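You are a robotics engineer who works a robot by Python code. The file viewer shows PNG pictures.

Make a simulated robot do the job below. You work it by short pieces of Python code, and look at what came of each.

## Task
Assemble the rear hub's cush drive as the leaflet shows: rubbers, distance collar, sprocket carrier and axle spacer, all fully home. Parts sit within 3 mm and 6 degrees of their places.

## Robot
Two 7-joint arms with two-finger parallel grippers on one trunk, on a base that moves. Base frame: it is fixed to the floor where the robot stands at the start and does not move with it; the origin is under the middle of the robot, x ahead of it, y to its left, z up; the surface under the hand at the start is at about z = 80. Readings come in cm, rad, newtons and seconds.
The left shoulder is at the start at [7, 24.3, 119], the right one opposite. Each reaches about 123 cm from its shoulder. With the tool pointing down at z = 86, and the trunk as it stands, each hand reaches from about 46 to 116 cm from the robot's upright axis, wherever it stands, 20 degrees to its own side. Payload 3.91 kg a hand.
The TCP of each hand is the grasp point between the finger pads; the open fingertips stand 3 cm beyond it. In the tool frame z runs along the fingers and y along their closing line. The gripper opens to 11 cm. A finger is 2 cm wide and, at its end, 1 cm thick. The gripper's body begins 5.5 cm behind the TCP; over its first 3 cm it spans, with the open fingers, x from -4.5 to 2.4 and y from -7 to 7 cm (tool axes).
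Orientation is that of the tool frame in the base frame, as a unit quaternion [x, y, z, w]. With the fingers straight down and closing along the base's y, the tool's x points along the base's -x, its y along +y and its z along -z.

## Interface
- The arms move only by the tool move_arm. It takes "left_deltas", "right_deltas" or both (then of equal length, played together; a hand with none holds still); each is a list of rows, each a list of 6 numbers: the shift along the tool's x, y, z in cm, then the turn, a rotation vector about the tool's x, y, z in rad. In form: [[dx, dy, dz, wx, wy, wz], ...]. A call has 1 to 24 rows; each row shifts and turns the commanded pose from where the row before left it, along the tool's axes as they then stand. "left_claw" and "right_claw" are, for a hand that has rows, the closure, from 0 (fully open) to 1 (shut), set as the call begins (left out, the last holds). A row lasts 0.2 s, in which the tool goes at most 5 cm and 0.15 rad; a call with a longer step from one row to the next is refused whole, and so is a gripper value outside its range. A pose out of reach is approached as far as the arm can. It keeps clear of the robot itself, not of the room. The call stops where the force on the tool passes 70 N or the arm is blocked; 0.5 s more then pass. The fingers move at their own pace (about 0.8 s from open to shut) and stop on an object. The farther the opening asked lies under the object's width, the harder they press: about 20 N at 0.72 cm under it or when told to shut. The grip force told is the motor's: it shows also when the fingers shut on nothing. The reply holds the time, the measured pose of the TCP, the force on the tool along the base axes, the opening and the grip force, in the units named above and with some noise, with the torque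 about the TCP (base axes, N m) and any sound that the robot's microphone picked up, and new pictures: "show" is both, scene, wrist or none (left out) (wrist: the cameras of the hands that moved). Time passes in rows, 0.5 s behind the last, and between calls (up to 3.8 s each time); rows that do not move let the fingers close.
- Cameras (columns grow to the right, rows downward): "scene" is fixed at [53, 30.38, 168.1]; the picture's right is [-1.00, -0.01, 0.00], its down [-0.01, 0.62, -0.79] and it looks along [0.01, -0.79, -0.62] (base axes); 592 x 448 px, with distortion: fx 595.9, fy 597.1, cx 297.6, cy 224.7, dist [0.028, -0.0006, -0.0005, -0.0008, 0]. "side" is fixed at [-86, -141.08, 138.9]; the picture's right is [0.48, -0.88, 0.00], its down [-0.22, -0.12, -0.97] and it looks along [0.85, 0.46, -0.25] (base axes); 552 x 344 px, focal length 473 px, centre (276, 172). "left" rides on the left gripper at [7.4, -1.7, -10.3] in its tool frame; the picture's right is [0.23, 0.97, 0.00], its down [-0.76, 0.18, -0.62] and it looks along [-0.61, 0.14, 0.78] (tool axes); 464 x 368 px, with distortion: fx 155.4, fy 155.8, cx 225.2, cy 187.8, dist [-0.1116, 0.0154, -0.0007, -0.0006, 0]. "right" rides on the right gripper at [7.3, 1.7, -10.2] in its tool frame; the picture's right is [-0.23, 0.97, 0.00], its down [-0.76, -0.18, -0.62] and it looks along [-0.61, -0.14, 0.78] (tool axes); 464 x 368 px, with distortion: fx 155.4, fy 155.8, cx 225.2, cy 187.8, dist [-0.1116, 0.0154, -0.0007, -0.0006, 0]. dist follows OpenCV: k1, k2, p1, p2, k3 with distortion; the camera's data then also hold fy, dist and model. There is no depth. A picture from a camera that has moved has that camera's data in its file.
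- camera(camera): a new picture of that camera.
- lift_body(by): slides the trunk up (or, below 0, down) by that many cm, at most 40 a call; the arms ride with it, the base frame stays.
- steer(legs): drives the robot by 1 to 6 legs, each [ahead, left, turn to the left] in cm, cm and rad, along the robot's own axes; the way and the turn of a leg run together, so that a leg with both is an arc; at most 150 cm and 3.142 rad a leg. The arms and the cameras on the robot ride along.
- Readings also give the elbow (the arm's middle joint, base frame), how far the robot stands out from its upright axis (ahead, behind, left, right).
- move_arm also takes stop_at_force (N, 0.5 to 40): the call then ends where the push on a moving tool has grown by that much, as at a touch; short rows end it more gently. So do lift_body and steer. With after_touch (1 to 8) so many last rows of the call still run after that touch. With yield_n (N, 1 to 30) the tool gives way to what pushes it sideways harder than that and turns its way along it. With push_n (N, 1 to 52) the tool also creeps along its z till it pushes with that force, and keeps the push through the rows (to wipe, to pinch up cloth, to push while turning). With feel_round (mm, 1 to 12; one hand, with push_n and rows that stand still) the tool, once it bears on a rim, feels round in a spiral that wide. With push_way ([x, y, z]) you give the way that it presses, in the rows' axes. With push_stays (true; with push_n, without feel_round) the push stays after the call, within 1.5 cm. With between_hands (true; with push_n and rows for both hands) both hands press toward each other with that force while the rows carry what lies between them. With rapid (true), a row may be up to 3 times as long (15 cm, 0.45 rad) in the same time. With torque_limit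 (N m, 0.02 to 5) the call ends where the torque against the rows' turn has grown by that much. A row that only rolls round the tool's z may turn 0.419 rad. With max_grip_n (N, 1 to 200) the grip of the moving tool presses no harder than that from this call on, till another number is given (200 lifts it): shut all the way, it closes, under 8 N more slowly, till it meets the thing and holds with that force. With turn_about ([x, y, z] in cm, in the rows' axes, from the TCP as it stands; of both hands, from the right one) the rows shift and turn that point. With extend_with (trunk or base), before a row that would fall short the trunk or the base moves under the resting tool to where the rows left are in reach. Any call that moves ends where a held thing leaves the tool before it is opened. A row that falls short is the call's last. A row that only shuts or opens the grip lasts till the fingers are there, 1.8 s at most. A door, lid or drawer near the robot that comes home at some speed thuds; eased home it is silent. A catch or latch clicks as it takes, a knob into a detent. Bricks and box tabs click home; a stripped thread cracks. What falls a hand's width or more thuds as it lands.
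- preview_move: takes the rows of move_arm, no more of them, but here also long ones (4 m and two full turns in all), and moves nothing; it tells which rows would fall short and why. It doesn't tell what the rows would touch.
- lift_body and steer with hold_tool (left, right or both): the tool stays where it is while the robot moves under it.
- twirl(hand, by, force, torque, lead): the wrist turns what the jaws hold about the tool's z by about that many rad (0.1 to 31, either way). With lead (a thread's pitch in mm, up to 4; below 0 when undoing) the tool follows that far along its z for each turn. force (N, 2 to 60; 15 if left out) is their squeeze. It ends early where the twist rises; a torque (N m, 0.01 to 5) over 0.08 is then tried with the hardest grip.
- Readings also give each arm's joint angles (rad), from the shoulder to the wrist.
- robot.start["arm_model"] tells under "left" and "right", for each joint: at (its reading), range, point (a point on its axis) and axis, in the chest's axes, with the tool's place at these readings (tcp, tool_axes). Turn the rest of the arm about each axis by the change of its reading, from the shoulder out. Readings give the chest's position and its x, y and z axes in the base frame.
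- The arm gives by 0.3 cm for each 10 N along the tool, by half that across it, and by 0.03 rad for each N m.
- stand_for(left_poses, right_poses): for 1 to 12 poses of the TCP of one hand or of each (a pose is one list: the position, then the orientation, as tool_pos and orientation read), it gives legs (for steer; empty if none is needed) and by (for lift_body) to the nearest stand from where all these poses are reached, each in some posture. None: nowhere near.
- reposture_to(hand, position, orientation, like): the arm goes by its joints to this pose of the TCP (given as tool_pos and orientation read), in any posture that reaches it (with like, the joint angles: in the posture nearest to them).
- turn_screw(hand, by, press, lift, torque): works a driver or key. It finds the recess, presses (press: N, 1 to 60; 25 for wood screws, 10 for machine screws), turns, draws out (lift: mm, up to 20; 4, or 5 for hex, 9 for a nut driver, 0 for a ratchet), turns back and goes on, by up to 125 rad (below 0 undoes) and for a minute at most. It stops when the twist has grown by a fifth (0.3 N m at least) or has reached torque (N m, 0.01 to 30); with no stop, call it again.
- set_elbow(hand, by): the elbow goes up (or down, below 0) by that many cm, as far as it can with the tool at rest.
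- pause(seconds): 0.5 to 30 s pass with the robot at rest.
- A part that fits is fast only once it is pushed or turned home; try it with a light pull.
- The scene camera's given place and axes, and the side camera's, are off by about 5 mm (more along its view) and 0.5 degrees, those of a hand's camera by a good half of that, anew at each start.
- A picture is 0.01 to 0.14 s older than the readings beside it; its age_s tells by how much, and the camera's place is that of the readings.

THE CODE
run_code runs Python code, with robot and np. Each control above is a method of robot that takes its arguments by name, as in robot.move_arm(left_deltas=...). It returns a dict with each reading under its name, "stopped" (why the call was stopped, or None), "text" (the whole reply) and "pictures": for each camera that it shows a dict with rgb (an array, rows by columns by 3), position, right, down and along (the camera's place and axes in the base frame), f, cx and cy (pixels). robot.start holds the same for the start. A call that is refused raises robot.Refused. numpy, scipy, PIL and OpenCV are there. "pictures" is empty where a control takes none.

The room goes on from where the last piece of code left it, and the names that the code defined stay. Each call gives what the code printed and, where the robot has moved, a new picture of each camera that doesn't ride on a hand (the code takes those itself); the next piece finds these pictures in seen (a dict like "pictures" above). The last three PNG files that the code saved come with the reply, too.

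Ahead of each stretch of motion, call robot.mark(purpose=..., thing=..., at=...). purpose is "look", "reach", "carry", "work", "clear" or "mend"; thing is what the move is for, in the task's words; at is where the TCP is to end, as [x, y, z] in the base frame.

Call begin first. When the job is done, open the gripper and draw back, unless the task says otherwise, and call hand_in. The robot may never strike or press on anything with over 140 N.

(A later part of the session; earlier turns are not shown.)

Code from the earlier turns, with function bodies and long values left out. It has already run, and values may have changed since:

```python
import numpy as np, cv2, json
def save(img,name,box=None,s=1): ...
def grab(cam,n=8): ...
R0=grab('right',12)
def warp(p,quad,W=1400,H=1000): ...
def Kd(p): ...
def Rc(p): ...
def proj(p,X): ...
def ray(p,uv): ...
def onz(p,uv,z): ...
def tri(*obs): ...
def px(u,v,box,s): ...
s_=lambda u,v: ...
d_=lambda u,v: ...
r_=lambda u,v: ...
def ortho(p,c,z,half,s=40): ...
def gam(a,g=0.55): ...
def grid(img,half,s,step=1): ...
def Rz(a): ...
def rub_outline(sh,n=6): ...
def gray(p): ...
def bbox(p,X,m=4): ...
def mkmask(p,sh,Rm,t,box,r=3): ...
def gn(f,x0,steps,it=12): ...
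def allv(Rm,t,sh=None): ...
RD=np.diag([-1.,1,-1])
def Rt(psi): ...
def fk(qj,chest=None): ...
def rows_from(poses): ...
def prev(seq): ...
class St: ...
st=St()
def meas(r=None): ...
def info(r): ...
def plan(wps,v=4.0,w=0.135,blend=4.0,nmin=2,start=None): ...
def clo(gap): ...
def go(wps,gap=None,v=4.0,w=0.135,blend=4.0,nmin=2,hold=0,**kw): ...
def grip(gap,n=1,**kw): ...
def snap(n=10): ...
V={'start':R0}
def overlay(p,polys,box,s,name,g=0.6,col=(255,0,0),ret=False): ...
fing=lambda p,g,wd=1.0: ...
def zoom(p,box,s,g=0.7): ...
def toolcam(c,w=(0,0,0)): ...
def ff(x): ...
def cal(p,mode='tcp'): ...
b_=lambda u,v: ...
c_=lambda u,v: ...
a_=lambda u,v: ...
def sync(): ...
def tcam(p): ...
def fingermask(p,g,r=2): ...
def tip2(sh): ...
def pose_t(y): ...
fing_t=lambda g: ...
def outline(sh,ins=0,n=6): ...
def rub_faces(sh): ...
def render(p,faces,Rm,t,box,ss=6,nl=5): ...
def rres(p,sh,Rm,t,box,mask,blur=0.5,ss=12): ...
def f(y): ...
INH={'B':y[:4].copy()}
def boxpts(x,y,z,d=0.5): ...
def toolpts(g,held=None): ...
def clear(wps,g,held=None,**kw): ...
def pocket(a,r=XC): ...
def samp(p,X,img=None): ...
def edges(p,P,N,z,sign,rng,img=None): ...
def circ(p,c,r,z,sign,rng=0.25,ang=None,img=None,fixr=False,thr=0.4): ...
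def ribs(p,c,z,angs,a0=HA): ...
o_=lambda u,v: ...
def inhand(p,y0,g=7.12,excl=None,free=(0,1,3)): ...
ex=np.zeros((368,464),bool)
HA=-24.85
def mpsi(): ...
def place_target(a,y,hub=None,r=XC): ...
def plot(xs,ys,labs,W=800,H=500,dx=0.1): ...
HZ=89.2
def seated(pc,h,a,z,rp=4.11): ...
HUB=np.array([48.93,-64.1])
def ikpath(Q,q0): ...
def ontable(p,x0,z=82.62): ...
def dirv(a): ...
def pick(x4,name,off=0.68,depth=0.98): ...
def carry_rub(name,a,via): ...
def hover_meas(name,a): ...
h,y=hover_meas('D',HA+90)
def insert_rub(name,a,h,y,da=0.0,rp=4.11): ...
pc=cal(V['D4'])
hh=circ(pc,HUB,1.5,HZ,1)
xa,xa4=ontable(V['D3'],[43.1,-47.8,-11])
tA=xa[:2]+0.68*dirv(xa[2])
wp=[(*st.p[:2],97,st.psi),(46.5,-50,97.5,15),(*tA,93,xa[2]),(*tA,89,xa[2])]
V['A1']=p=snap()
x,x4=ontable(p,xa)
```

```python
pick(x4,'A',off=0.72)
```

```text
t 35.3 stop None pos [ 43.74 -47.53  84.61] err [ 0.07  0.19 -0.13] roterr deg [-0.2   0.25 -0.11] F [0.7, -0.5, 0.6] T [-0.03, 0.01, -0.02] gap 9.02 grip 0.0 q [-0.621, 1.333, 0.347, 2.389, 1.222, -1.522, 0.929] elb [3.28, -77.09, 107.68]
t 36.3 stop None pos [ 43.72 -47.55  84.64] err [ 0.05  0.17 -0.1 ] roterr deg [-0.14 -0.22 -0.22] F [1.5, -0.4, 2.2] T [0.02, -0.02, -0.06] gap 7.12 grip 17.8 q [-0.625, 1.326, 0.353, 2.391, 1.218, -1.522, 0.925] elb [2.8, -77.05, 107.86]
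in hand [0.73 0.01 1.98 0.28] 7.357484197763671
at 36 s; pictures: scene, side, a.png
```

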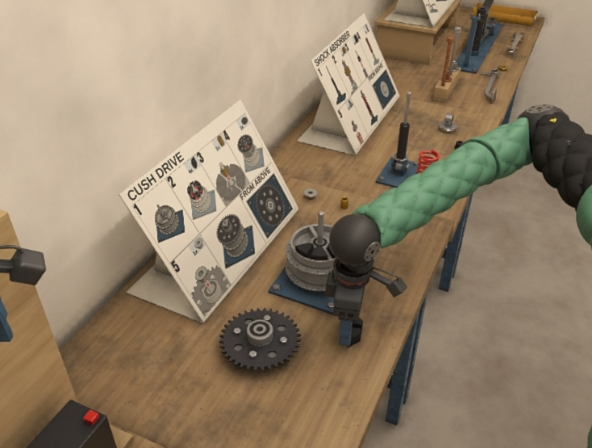

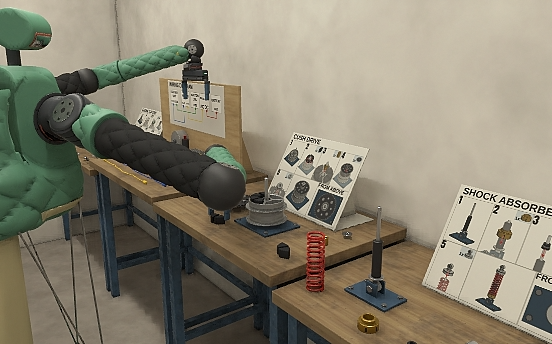

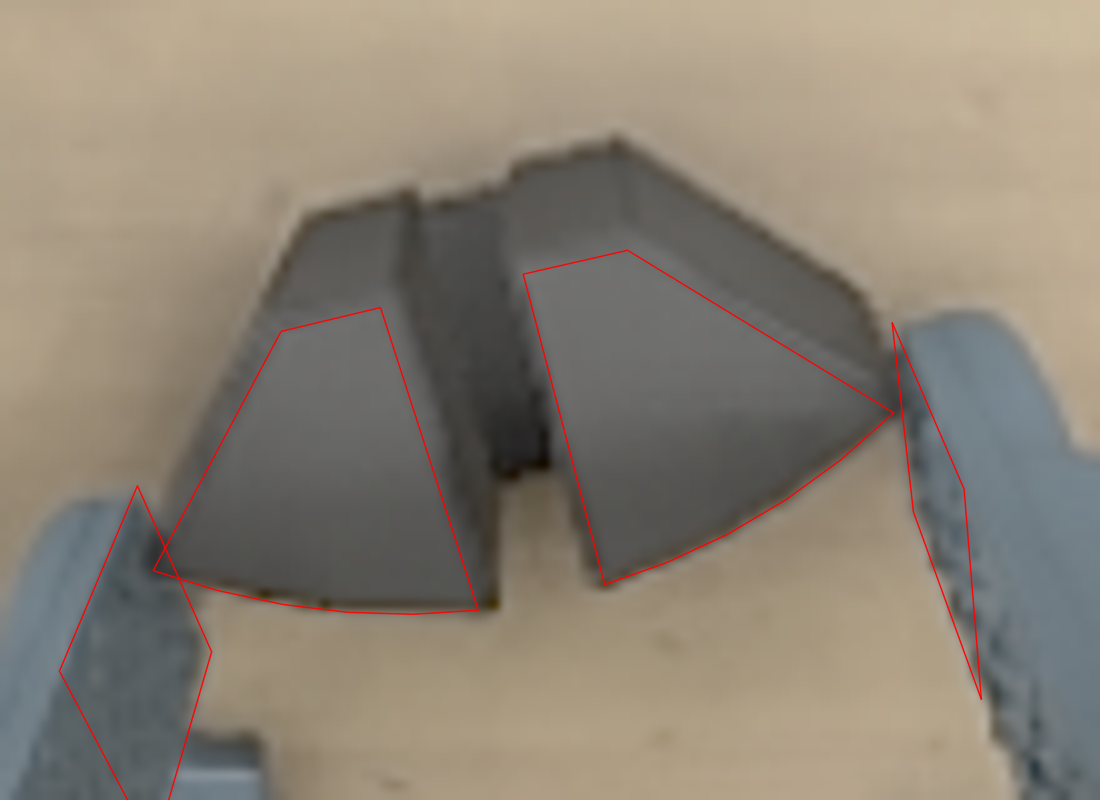

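```python
wp,t=carry_rub('A',HA,[(44.5,-47.7,93,st.psi),(56,-56,97.5,-21)])
robot.mark(purpose='carry',thing='rubber',at=[float(t[0]),float(t[1]),92.5])
r=go(wp)
h,y=hover_meas('A',HA)
```

```text
11 rows {'axle': 1.6, 'hub': 1.5, 'rub': 0.3}
t 39.0 stop None pos [ 53.47 -65.98  95.23] err [ 0.14  0.16 -0.07] roterr deg [-0.2   0.16  0.06] F [-0.7, 0.0, -1.5] T [-0.02, -0.03, 0.0] gap 7.12 grip 18.1 q [-0.515, 1.333, 0.595, 2.023, 1.405, -1.717, 0.749] elb [4.54, -77.22, 108.12]
hub [ 49.01 -63.97   1.48   0.    71.  ] inhand [0.73 0.02 1.98 0.03] 13.22102172730482 was [0.73 0.01 1.98 0.28] camtcp [ 53.46 -66.07  95.47]
[[ 135.     -0.3     0.01    0.68]
 [-135.      1.24    0.01    0.63]]
at 39 s; pictures: scene, side, a.png
```

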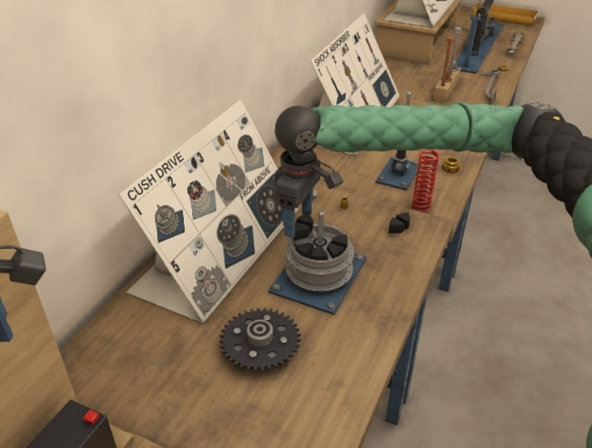

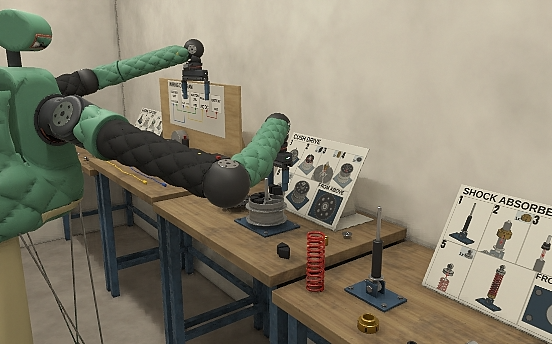

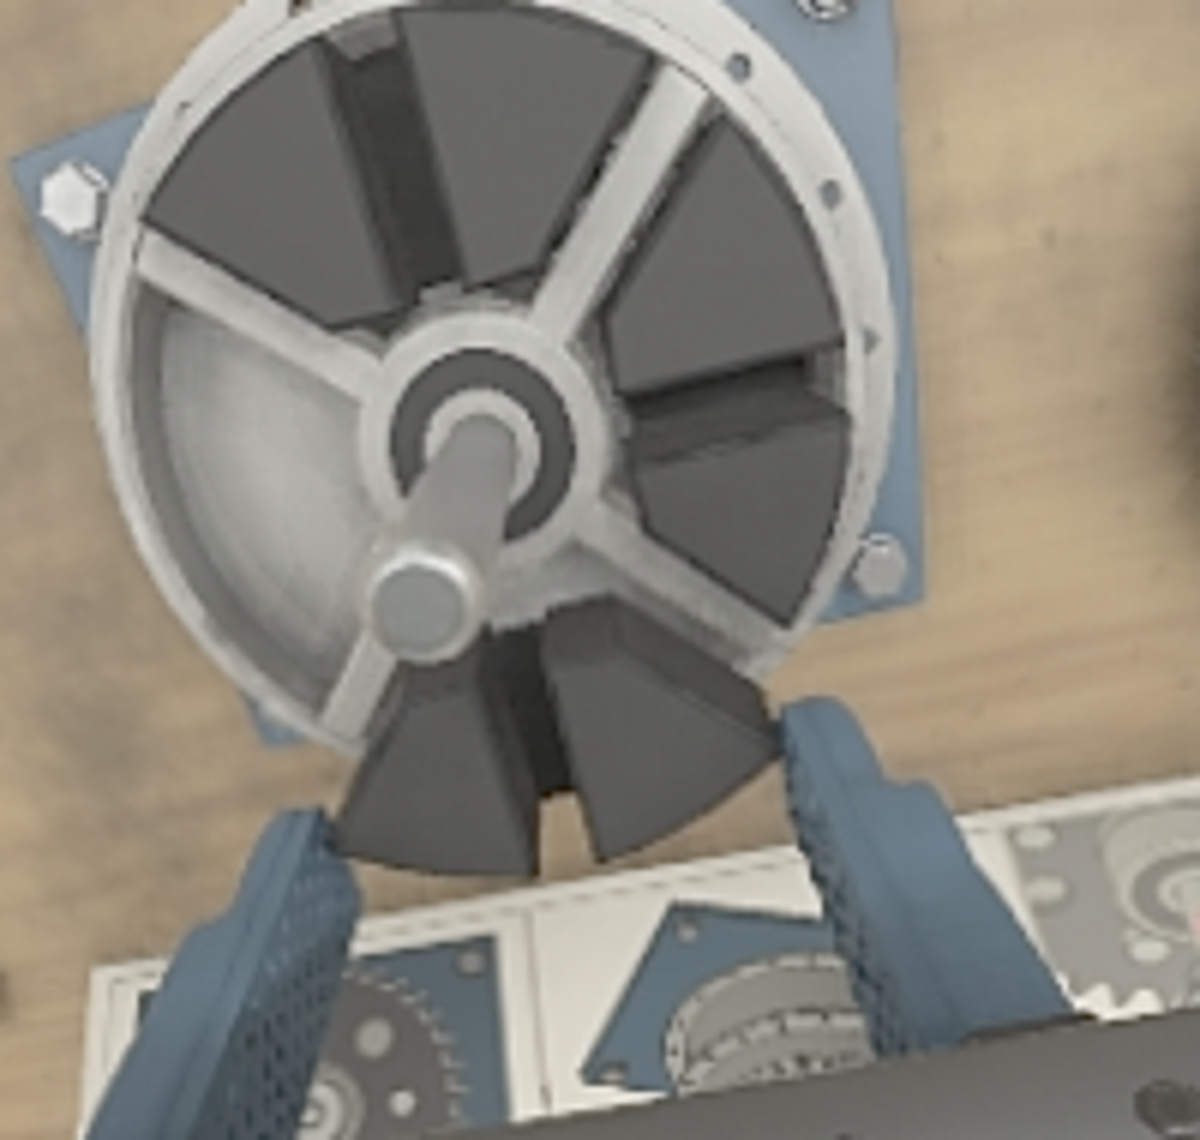

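```python
y=(y+INH['A'])/2
r=insert_rub('A',HA,h,y,da=0.1)
```

```text
shift [-0.06 -0.02] dz -2.9230926434576787 dpsi 0.16630690184912922
t 41.0 stop None pos [ 53.33 -66.07  92.41] err [0.06 0.09 0.03] roterr deg [-0.11  0.02 -0.11] F [1.5, 0.3, 0.9] T [0.01, -0.06, -0.05] gap 7.12 grip 18.2 q [-0.525, 1.319, 0.559, 2.019, 1.374, -1.676, 0.744] elb [3.73, -77.22, 107.67]
[ 49.02 -64.08   1.49   0.    72.  ] 4.015568065008339 [ 53.25 -66.07  92.55]
at 41 s; pictures: scene, side, a.png
```

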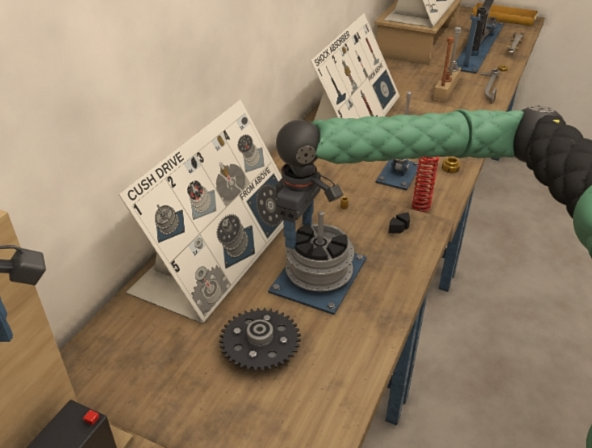

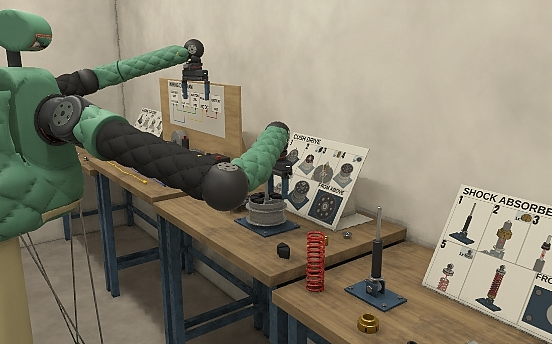

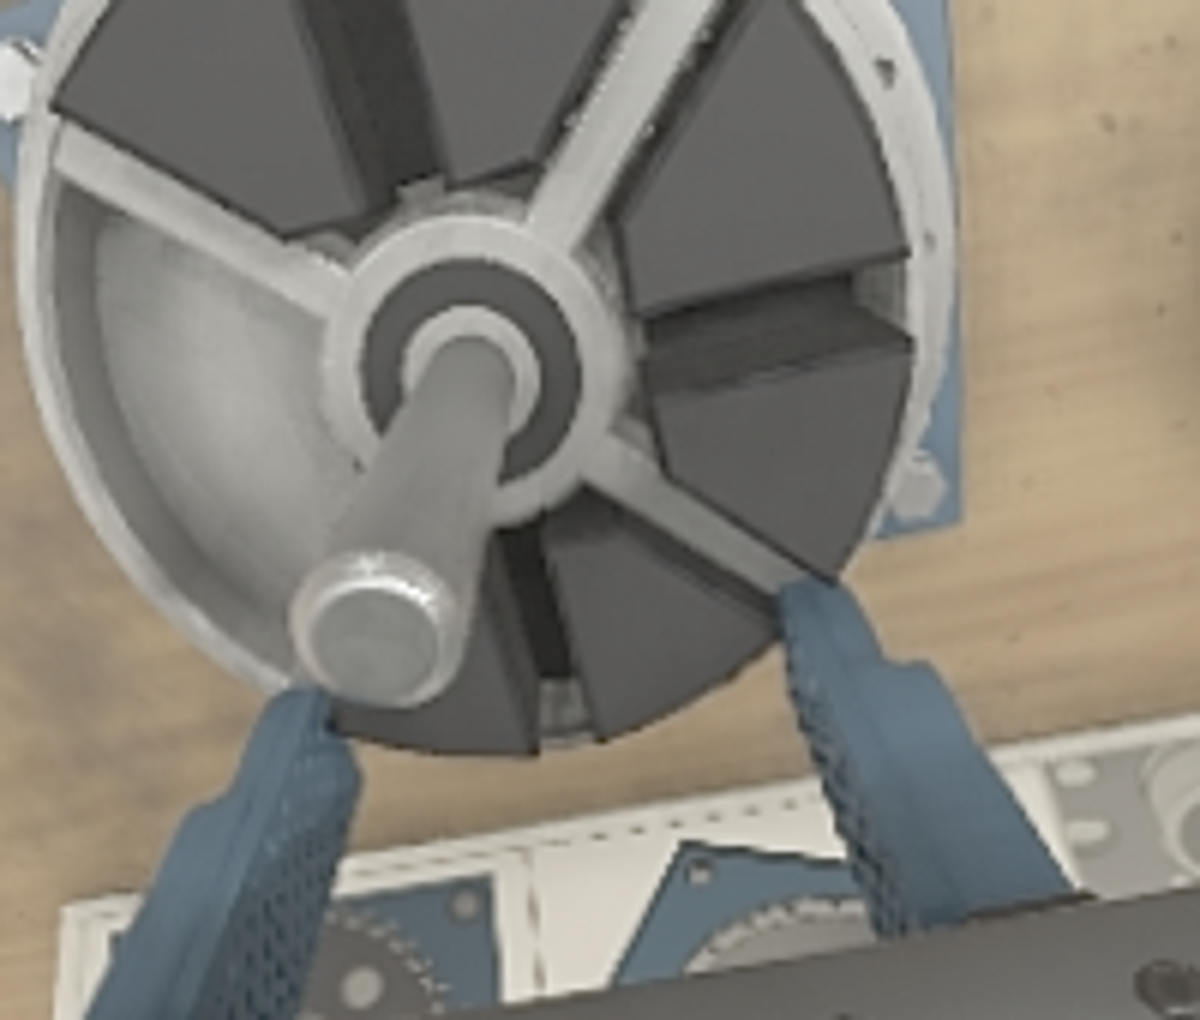

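```python
robot.mark(purpose='clear',thing='rubber',at=[53.3,-66.1,92.45])
r=grip(9.0)
xc=np.array([29.55,-81.1,-47]); tC=xc[:2]+0.72*dirv(xc[2])
wp=[(*st.p[:2],96.5,st.psi),(48,-76,97.5,-32),(*(tC+[1.5,0.3]),94,-46),(*tC,89,xc[2])]
clear(wp+[(*tC,84.6,xc[2])],9.0,blend=3)
robot.mark(purpose='reach',thing='rubber',at=[float(tC[0]),float(tC[1]),84.65])
r=go(wp,blend=3)
V['C1']=p=snap(); save(gam(p['rgb'],.8),'a.png',None,2)
x,x4=ontable(p,xc)
```

```text
t 41.8 stop None pos [ 53.32 -66.02  92.38] err [0.05 0.14 0.  ] roterr deg [0.02 0.11 0.01] F [-0.5, -1.7, 2.4] T [0.1, 0.01, 0.08] gap 8.98 grip 0.1 q [-0.525, 1.321, 0.555, 2.019, 1.377, -1.674, 0.745] elb [3.63, -76.99, 107.65]
13 rows {'axle': 2.2, 'hub': 0.2, 'spring': 4.8, 'rub': 0.4}
t 44.7 stop None pos [ 29.9 -81.5  89. ] err [-0.14  0.13  0.  ] roterr deg [-0.05 -0.11 -0.03] F [0.4, -0.4, -0.5] T [0.0, -0.01, 0.02] gap 9.01 grip 0.0 q [-0.833, 0.84, 1.103, 2.018, 1.183, -1.864, 0.595] elb [-16.77, -66.94, 95.25]
fixed z [ 29.55 -81.12 -46.34] 5.436453052288811 free z [ 29.55 -81.12 -46.36  82.62] 5.433836272770033 tcp [ 29.9 -81.5  89. ] camtcp [ 29.97 -81.48  89.12]
at 45 s; pictures: scene, side, a.png, b.png
```

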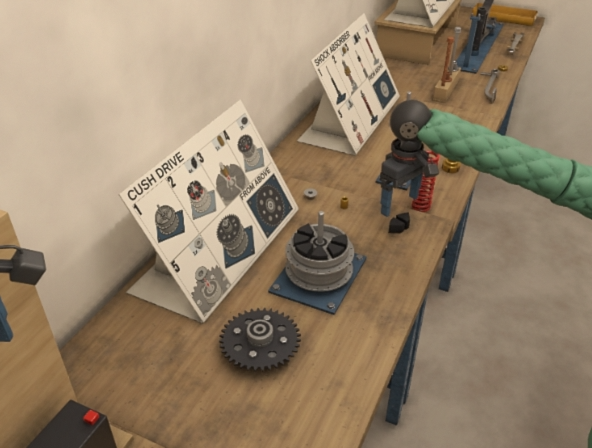

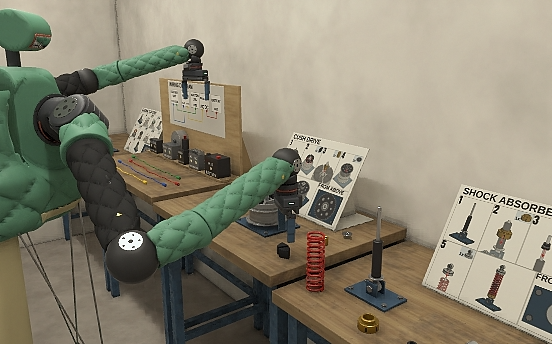

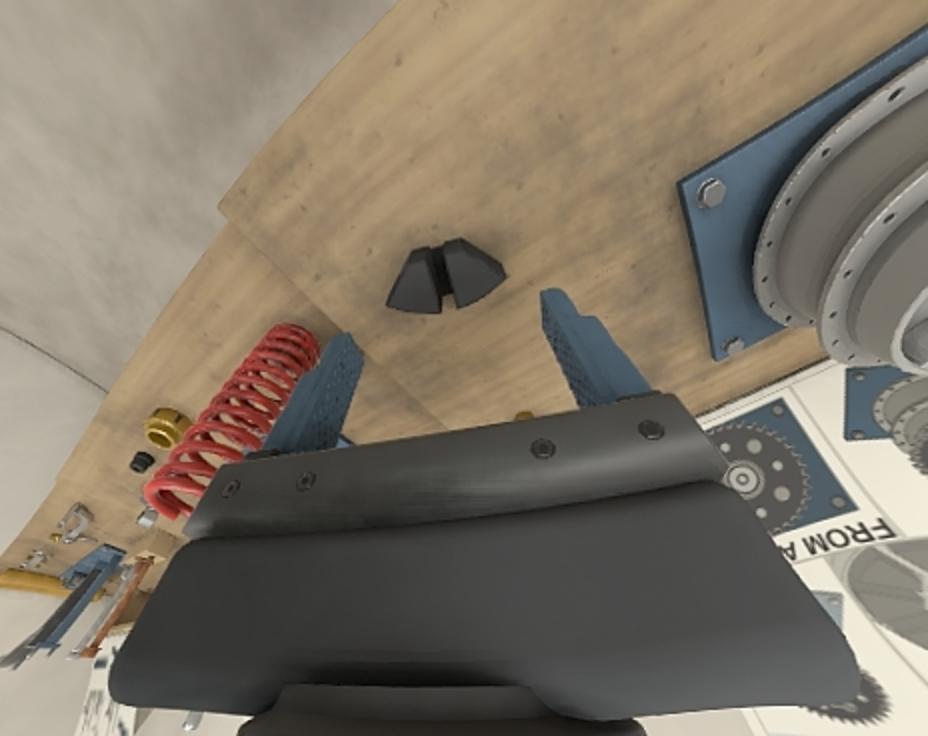

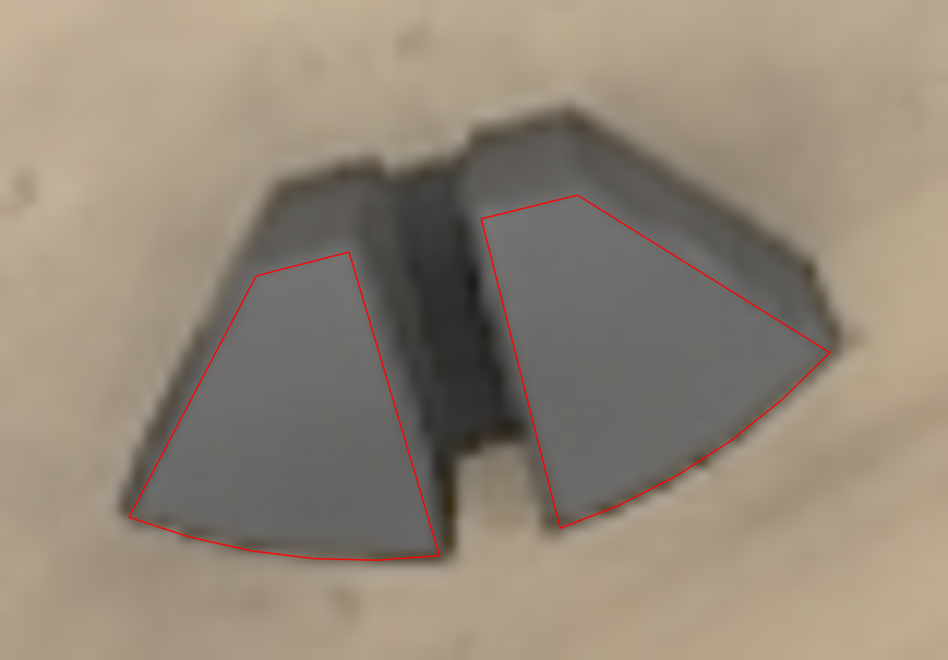

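```python
pick(x4,'C',off=0.72,depth=0.92)
```

```text
t 46.0 stop None pos [ 30.22 -81.55  84.52] err [ 0.17  0.09 -0.18] roterr deg [-0.02  0.26  0.18] F [-0.1, -0.3, -0.9] T [-0.02, 0.02, 0.0] gap 9.01 grip 0.1 q [-0.826, 0.822, 1.028, 1.99, 1.14, -1.798, 0.562] elb [-17.12, -66.13, 94.13]
t 47.0 stop None pos [ 30.21 -81.55  84.54] err [ 0.16  0.09 -0.16] roterr deg [0.09 0.21 0.18] F [-0.3, -0.8, 0.4] T [-0.02, -0.03, 0.02] gap 7.12 grip 17.6 q [-0.826, 0.822, 1.028, 1.988, 1.141, -1.798, 0.562] elb [-17.12, -66.13, 94.13]
in hand [ 0.78  0.02  1.95 -0.25] 4.821725573707159
at 47 s; pictures: scene, side, a.png
```

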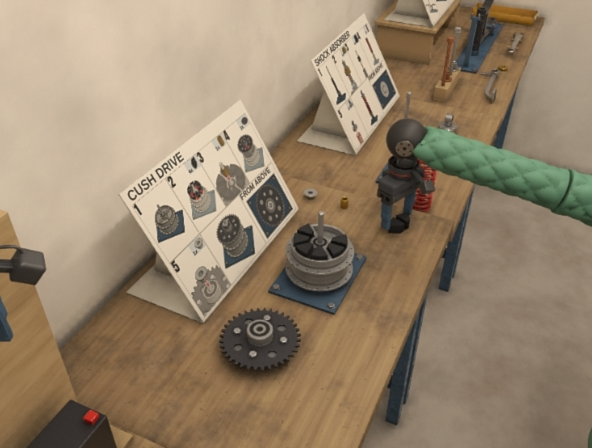

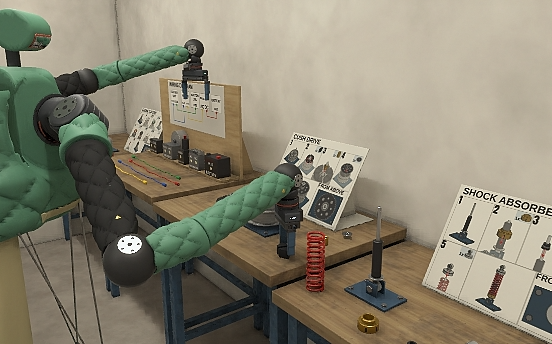

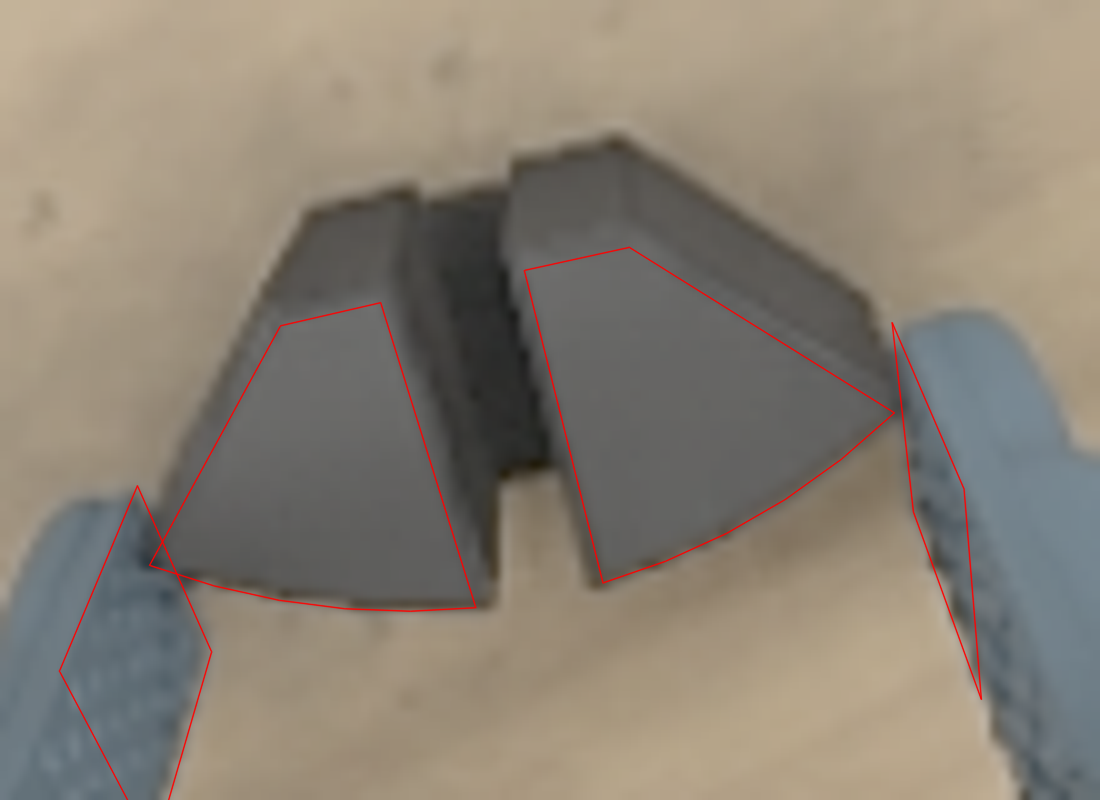

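```python
HUB=np.array([48.95,-64.08])
wp,t=carry_rub('C',HA-90,[(30.6,-81.4,91,st.psi-3),(39,-77,97.5,-88)])
robot.mark(purpose='carry',thing='rubber',at=[float(t[0]),float(t[1]),92.4])
r=go(wp)
h,y=hover_meas('C',HA-90)
```

```text
12 rows {'axle': 1.6, 'hub': 1.5, 'spring': 4.8, 'rub': 0.3}
t 49.9 stop None pos [ 46.87 -68.44  95.23] err [-0.03  0.08 -0.07] roterr deg [-0.13 -0.22 -0.05] F [-0.3, -0.4, -1.2] T [0.0, 0.0, -0.02] gap 7.12 grip 18.4 q [-0.705, 1.192, 0.848, 2.091, 1.361, -1.792, 2.229] elb [-2.44, -75.63, 104.4]
hub [ 48.98 -64.02   1.48   0.01  71.  ] inhand [ 0.78  0.03  1.95 -0.65] 5.15321418332157 was [ 0.78  0.02  1.95 -0.25] camtcp [ 46.91 -68.51  95.34]
[[ 135.      0.13    0.03    0.72]
 [-135.      0.21    0.01    0.67]]
at 50 s; pictures: scene, side, a.png
```

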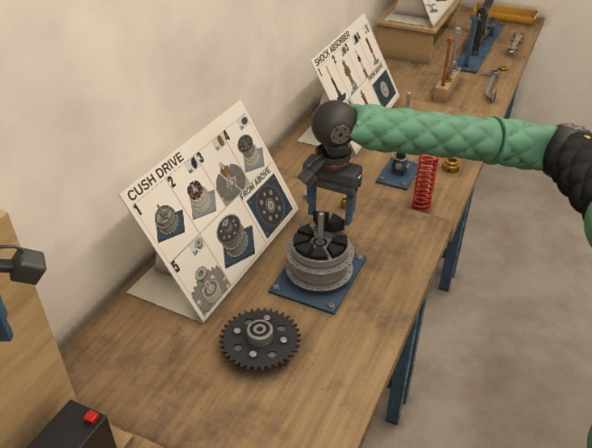

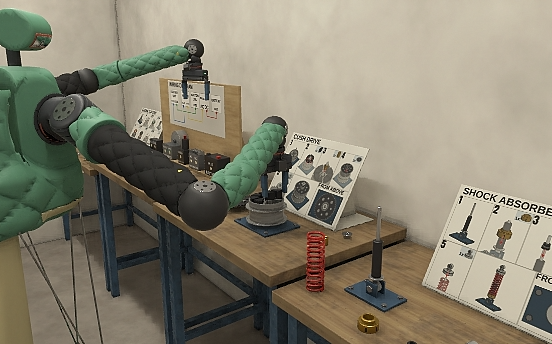

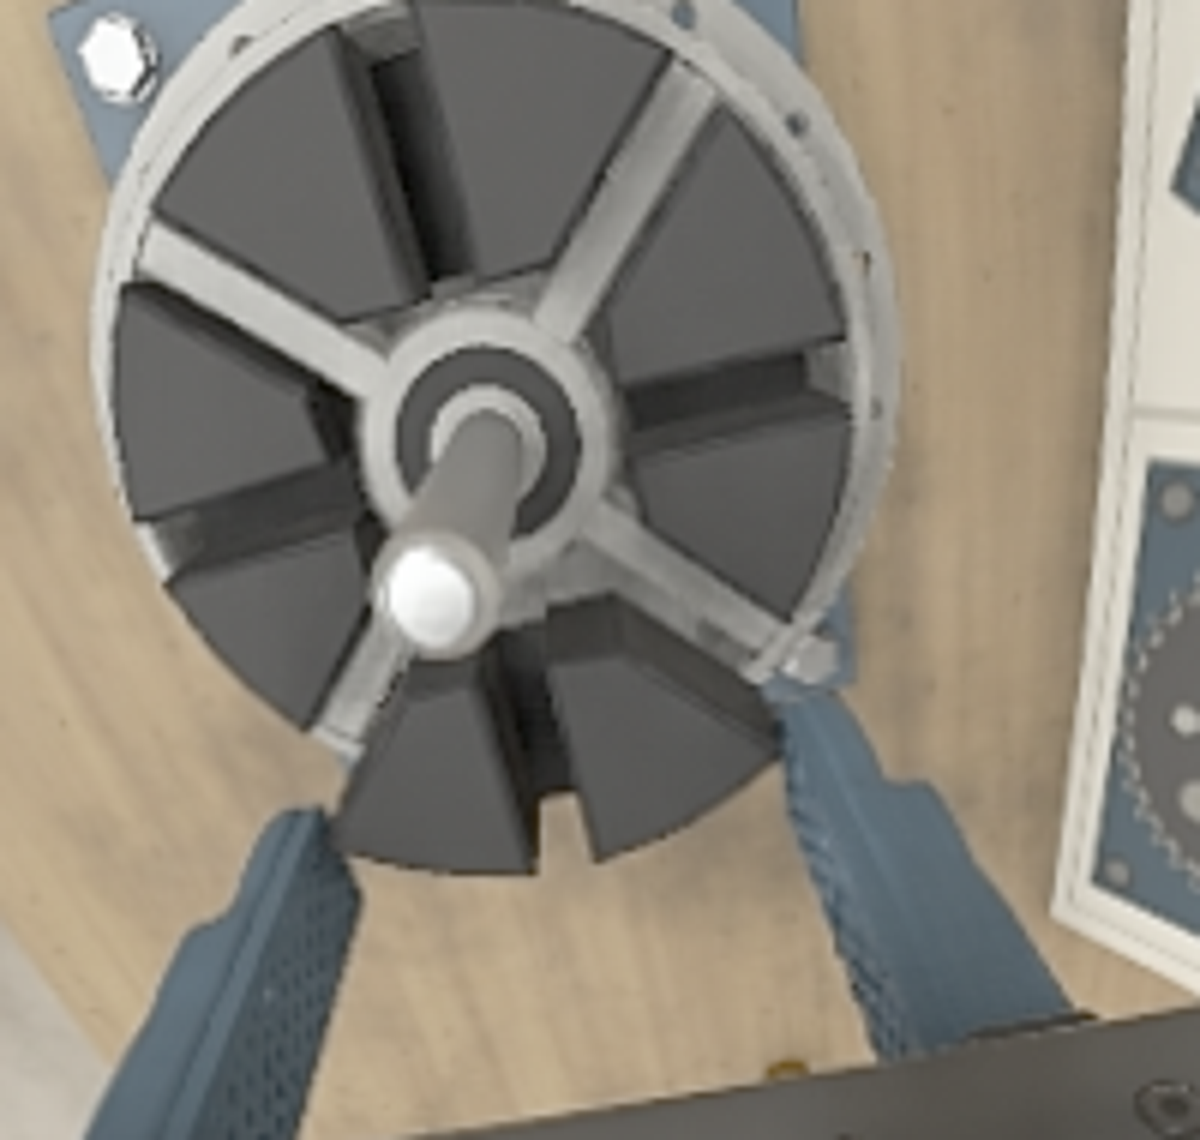

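```python
r=insert_rub('C',HA-90,h,y,da=0.25,rp=4.13)
```

```text
shift [ 0.02 -0.02] dz -2.8874992787211653 dpsi 0.7076863286881263
t 52.0 stop None pos [ 47.   -68.65  92.49] err [ 0.09 -0.11  0.08] roterr deg [-0.16  0.03 -0.19] F [-3.7, -2.6, 2.7] T [-0.12, 0.04, -0.07] gap 7.12 grip 17.8 q [-0.73, 1.194, 0.81, 2.079, 1.339, -1.738, 2.215] elb [-2.9, -75.62, 104.41]
[ 48.94 -64.17   1.49   0.    73.  ] 4.105623391624135 [ 47.03 -68.43  92.58]
at 52 s; pictures: scene, side, a.png
```

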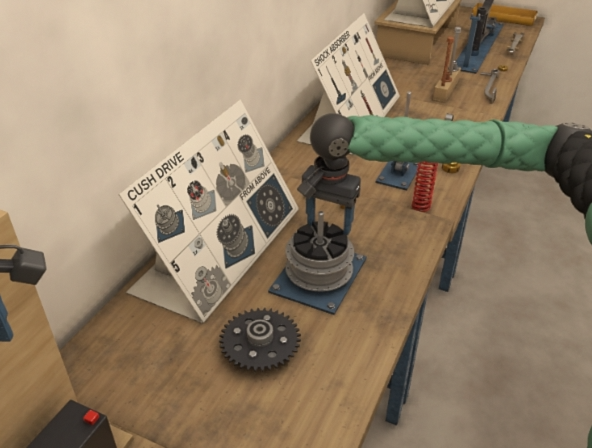

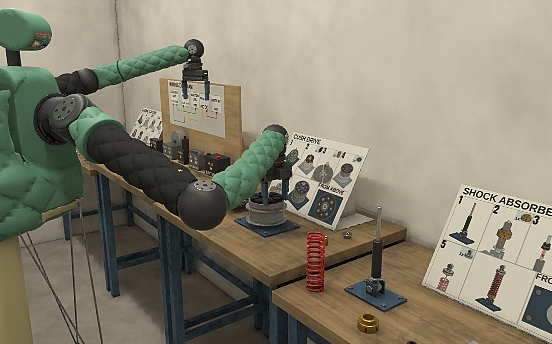

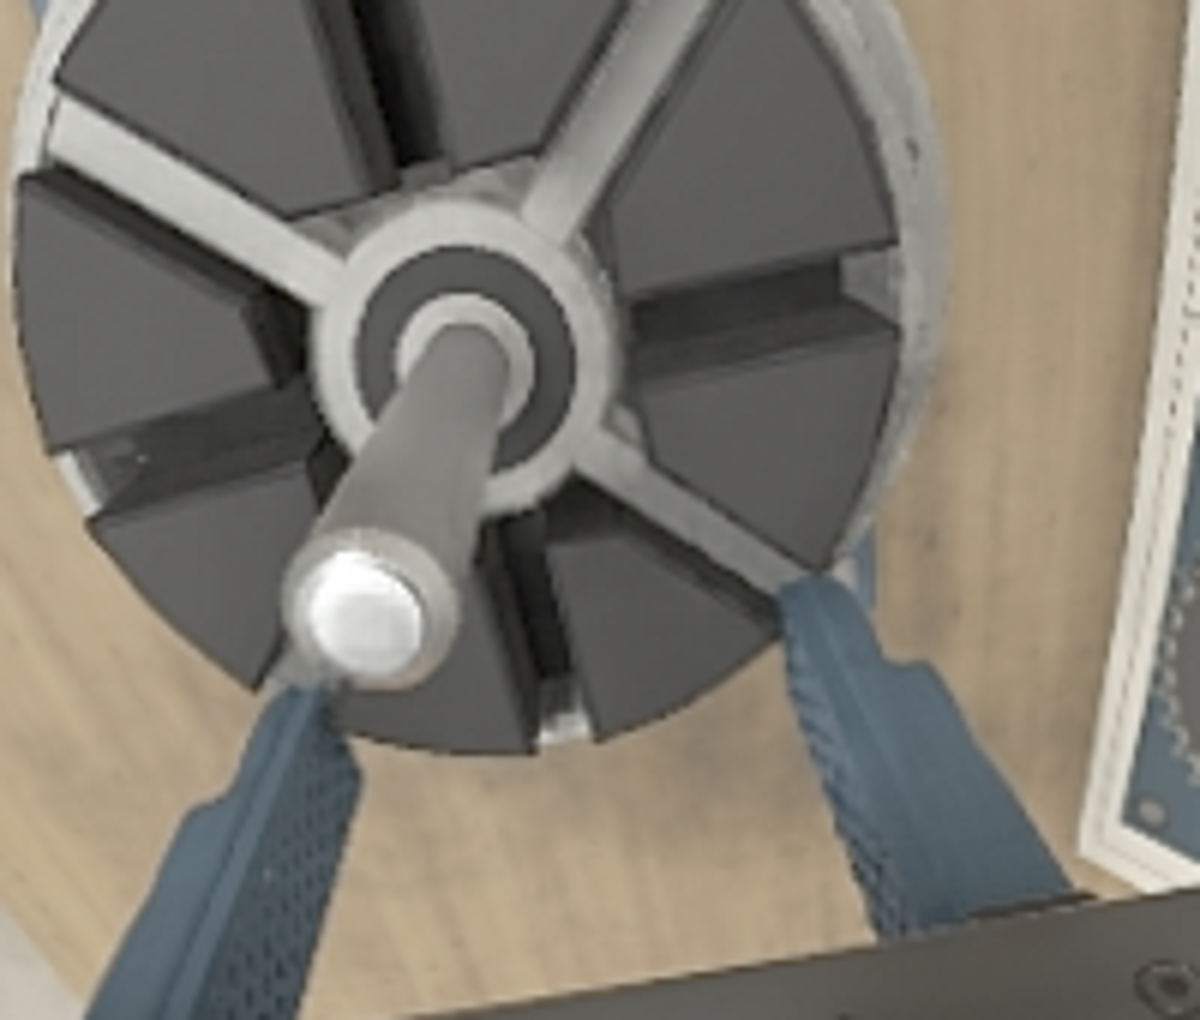

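```python
def yel(p): a=p['rgb'].astype(np.float32); return a[...,0]*.5+a[...,1]*.5
pc=cal(V['B1'])
for z in (82.4,82.6,82.8,83.0): print(z,circ(pc,onz(pc,c_(578,303),z)[0],0.65,z,1,0.2),circ(cal(V['B2']),onz(pc,c_(578,303),z)[0],0.65,z,1,0.2),circ(cal(R0),(42,-89),0.65,z,1,0.3))
for z in (81.2,81.4,81.6,81.8): print(z,circ(pc,onz(pc,c_(277,920),z)[0],1.7,z,-1,0.25),circ(cal(V['B2']),onz(pc,c_(277,920),z)[0],1.7,z,-1,0.25))
robot.mark(purpose='clear',thing='rubber',at=[47,-68.5,92.5])
r=grip(8.3)
V['C5']=snap()
COL=np.array([42.05,-88.8])
wp=[(*(st.p[:2]+0.4*dirv(HA-90)),96,st.psi),(44,-80,96,-114.85),(*COL,92,-114.85),(*COL,88,-114.85)]
clear(wp,8.3,blend=2.5)
robot.mark(purpose='reach',thing='distance collar',at=[float(COL[0]),float(COL[1]),84.5])
Q=plan(wp,blend=2.5); print(Q)
```

```text
82.4 [ 42.08 -88.93   0.65   0.02  90.  ] [ 42.23 -88.88   0.71   0.01  90.  ] [ 41.94 -89.04   0.6    0.01  90.  ]
82.6 [ 42.02 -88.87   0.65   0.02  90.  ] [ 42.14 -88.77   0.7    0.01  90.  ] [ 41.95 -88.97   0.6    0.01  90.  ]
82.8 [ 41.96 -88.8    0.64   0.02  90.  ] [ 42.05 -88.66   0.68   0.01  90.  ] [ 41.96 -88.9    0.6    0.01  90.  ]
83.0 [ 41.89 -88.73   0.63   0.02  90.  ] [ 41.95 -88.55   0.67   0.01  90.  ] [ 41.97 -88.83   0.59   0.01  90.  ]
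81.2 [ 50.6  -93.16   1.73   0.03  66.  ] [ 50.77 -93.07   1.71   0.02  52.  ]
81.4 [ 50.45 -93.05   1.71   0.03  66.  ] [ 50.56 -92.91   1.68   0.02  52.  ]
81.6 [ 50.3  -92.95   1.69   0.03  66.  ] [ 50.35 -92.75   1.66   0.02  52.  ]
81.8 [ 50.15 -92.84   1.67   0.03  66.  ] [ 50.14 -92.59   1.63   0.02  52.  ]
t 53.5 stop None pos [ 47.02 -68.66  92.48] err [ 0.11 -0.12  0.07] roterr deg [-0.03  0.25 -0.19] F [0.2, -0.5, -0.5] T [0.01, 0.0, -0.02] gap 8.3 grip 0.1 q [-0.73, 1.192, 0.81, 2.079, 1.34, -1.74, 2.215] elb [-2.9, -75.62, 104.41]
9 rows {'axle': 2.2, 'hub': 0.2, 'collar': 3.8, 'spacer': 4.1, 'rub': 0.1}
[[  46.91  -68.54   92.41 -113.89]
 [  46.87  -68.64   93.39 -113.89]
 [  46.5   -69.93   95.79 -113.98]
 [  45.55  -73.75   96.   -114.31]
 [  44.6   -77.58   96.   -114.64]
 [  43.7   -81.35   95.34 -114.84]
 [  42.92  -84.9    93.77 -114.85]
 [  42.18  -88.2    91.81 -114.85]
 [  42.05  -88.8    88.99 -114.85]
 [  42.05  -88.8    88.   -114.85]]
at 53 s; pictures: scene, side
```

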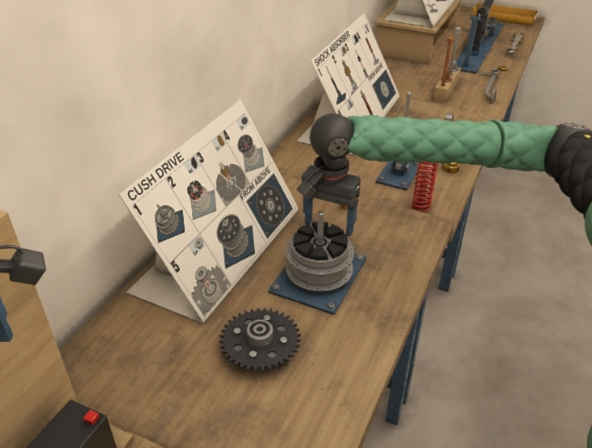

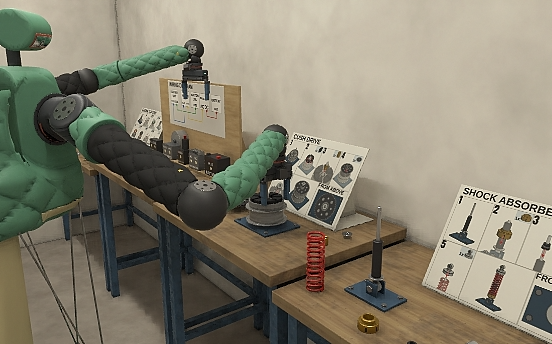

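```python
r=go(wp,blend=2.5)
V['K1']=p=snap(); save(gam(p['rgb'],.8),'a.png',None,2.5)
pc=cal(p)
for z in (82.4,82.6,82.8,83.0): print(z,circ(pc,(42,-88.8),0.65,z,1,0.35),circ(pc,(42,-88.8),0.95,z,-1,0.25))
print(pc['tp'],cal(p,'cam')['tp'])
u,v=proj(pc,[42,-88.8,81.5])[0].astype(int); save(zoom(p,(u-25,v-25,u+25,v+25),20,.9),'b.png')
```

```text
t 55.7 stop None pos [ 42.12 -88.68  87.93] err [ 0.07  0.12 -0.07] roterr deg [-0.03  0.25  0.35] F [0.6, -0.6, -0.4] T [0.0, -0.01, 0.04] gap 8.3 grip 0.1 q [-0.764, 1.108, 0.916, 1.723, 1.255, -1.703, 1.78] elb [-6.31, -73.81, 102.35]
82.4 [ 42.06 -88.95   0.68   0.01  90.  ] [ 42.07 -88.97   0.88   0.01  90.  ]
82.6 [ 42.12 -88.87   0.67   0.01  90.  ] [ 42.13 -88.9    0.86   0.01  90.  ]
82.8 [ 42.19 -88.79   0.66   0.01  90.  ] [ 42.19 -88.82   0.85   0.01  90.  ]
83.0 [ 42.25 -88.72   0.65   0.01  90.  ] [ 42.25 -88.74   0.84   0.01  90.  ]
[ 42.12 -88.68  87.93] [ 42.3  -88.67  87.92]
at 56 s; pictures: scene, side, a.png, b.png
```

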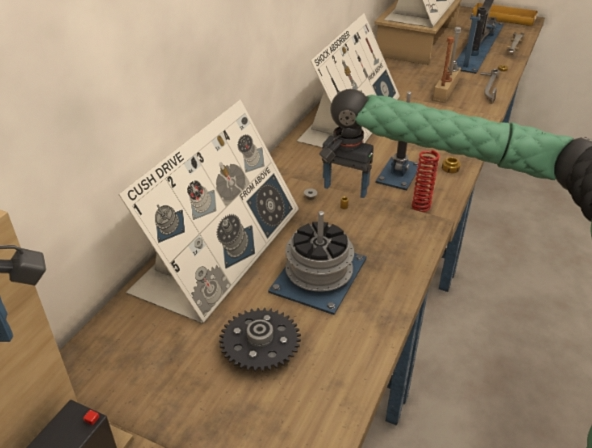

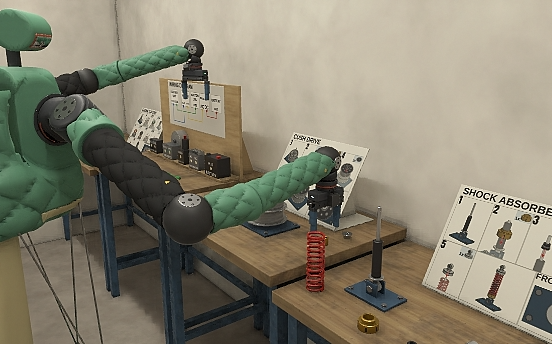

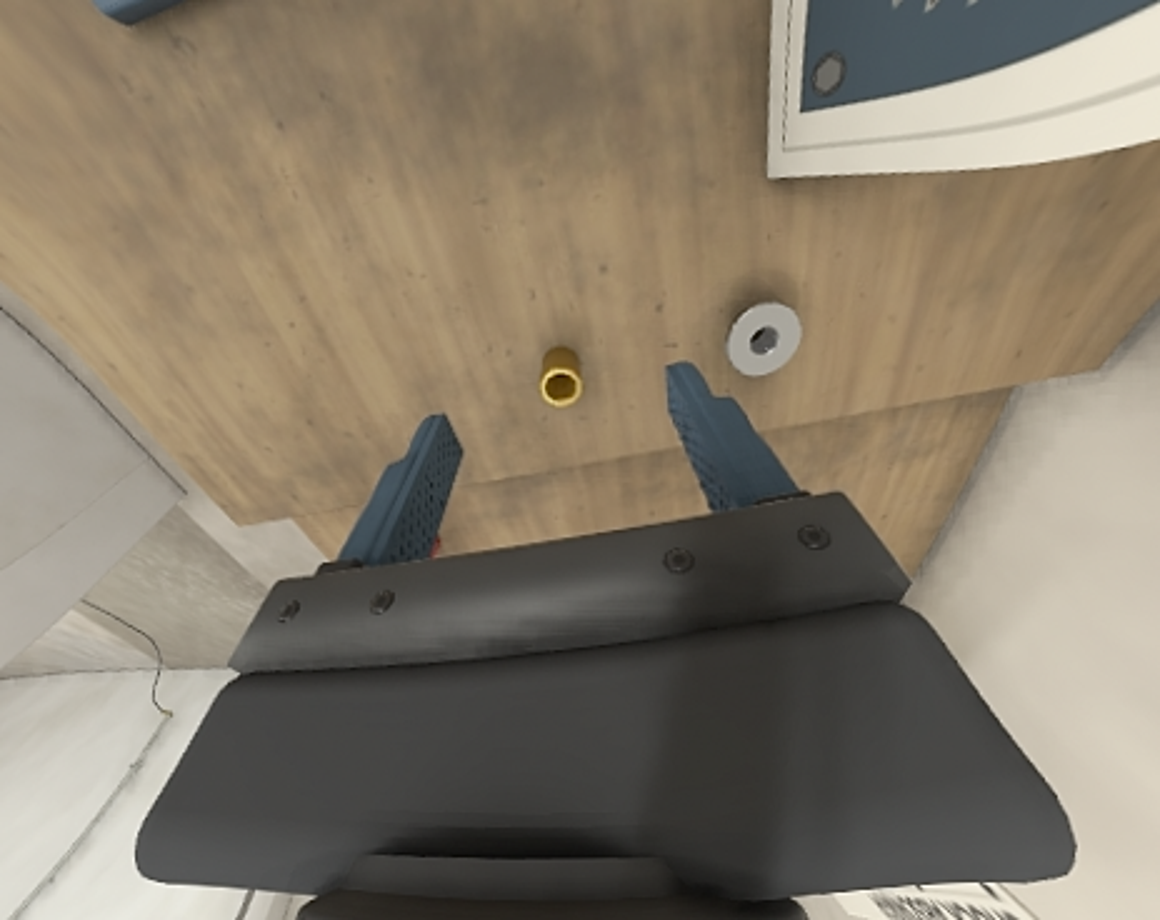

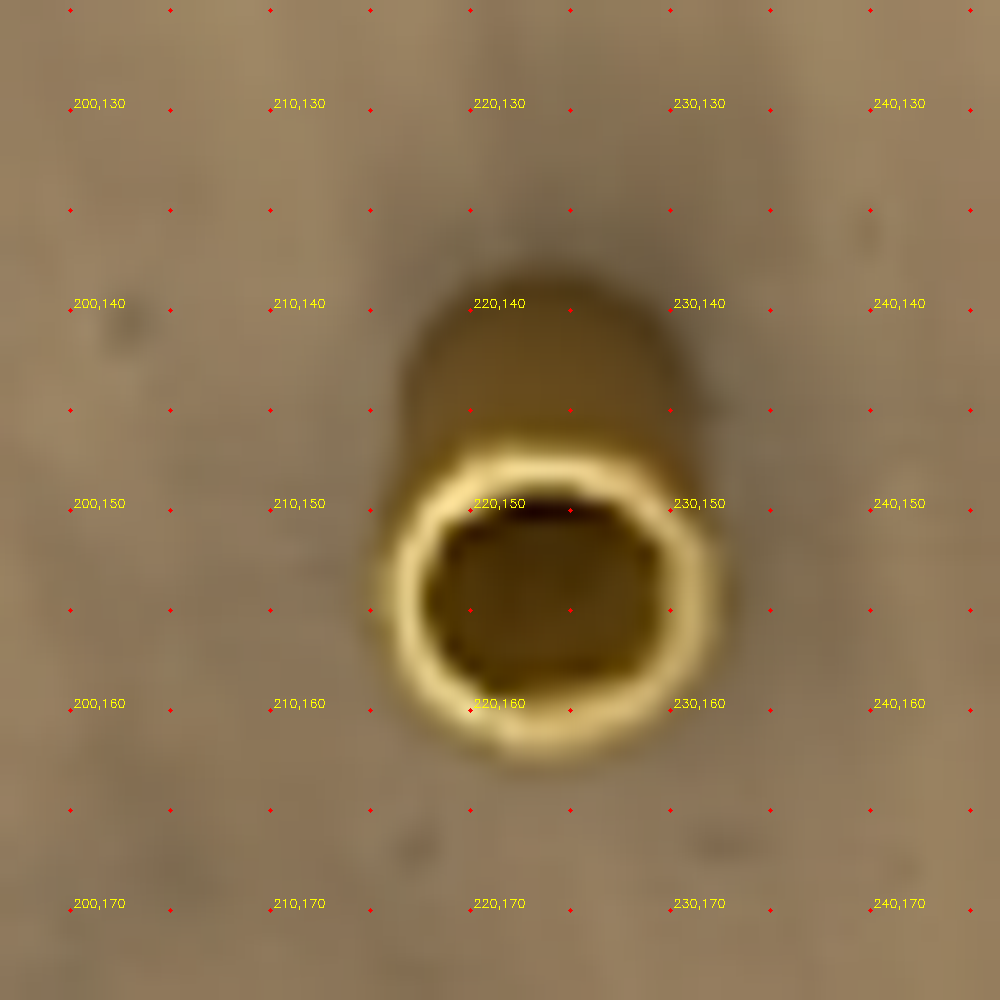

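```python
bp=onz(pc,(223.8,137.7),80.03)[0]; dd=(bp-pc['position'])[:2]; print('base centre',bp[:2]+0.9*dd/np.linalg.norm(dd))
sync()
r=go([(42.13,-88.86,84.45,st.psi)],gap=3.2,v=1.5)
r=grip(0.9,n=2)
V['K2']=p=snap(); save(zoom(p,(195,140,260,200),16,.9),'b.png')
c=tcam(p)
def tplane(p,z):
    # camera in a tool frame flipped so that z is up (x outward); plane height z = -tool z
    c=tcam(p); q=dict(c); q.update(position=RD@c['position'],right=RD@c['right'],down=RD@c['down'],along=RD@c['along']); return q
q=tplane(p,0)
for z in (-1.6,-1.8,-2.0,-2.2): print(z,circ(q,(0,0),0.66,z,1,0.3),circ(q,(0,0),0.86,z,-1,0.2))
```

```text
base centre [ 42.11 -88.84]
t 57.0 stop None pos [ 42.11 -88.86  84.52] err [-0.02  0.    0.07] roterr deg [0.13 0.22 0.2 ] F [-0.4, 0.2, -0.5] T [0.02, -0.05, 0.02] gap 3.19 grip 0.1 q [-0.752, 1.101, 0.853, 1.696, 1.239, -1.651, 1.772] elb [-6.19, -73.66, 101.5]
t 58.0 stop None pos [ 42.09 -88.88  84.52] err [-0.04 -0.02  0.07] roterr deg [ 0.12 -0.19  0.35] F [-0.5, 0.5, 0.4] T [0.0, 0.0, 0.01] gap 1.79 grip 19.0 q [-0.75, 1.096, 0.857, 1.698, 1.237, -1.648, 1.77] elb [-6.66, -73.68, 101.39]
-1.6 [-0.22  0.05  0.68  0.01 69.  ] [-0.24  0.05  0.85  0.01 69.  ]
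-1.8 [-0.1   0.02  0.69  0.01 69.  ] [-0.12  0.02  0.87  0.01 69.  ]
-2.0 [ 0.02 -0.01  0.7   0.01 69.  ] [ 0.   -0.01  0.88  0.01 69.  ]
-2.2 [ 0.14 -0.05  0.71  0.01 69.  ] [ 0.12 -0.04  0.9   0.01 69.  ]
at 58 s; pictures: scene, side, b.png
```

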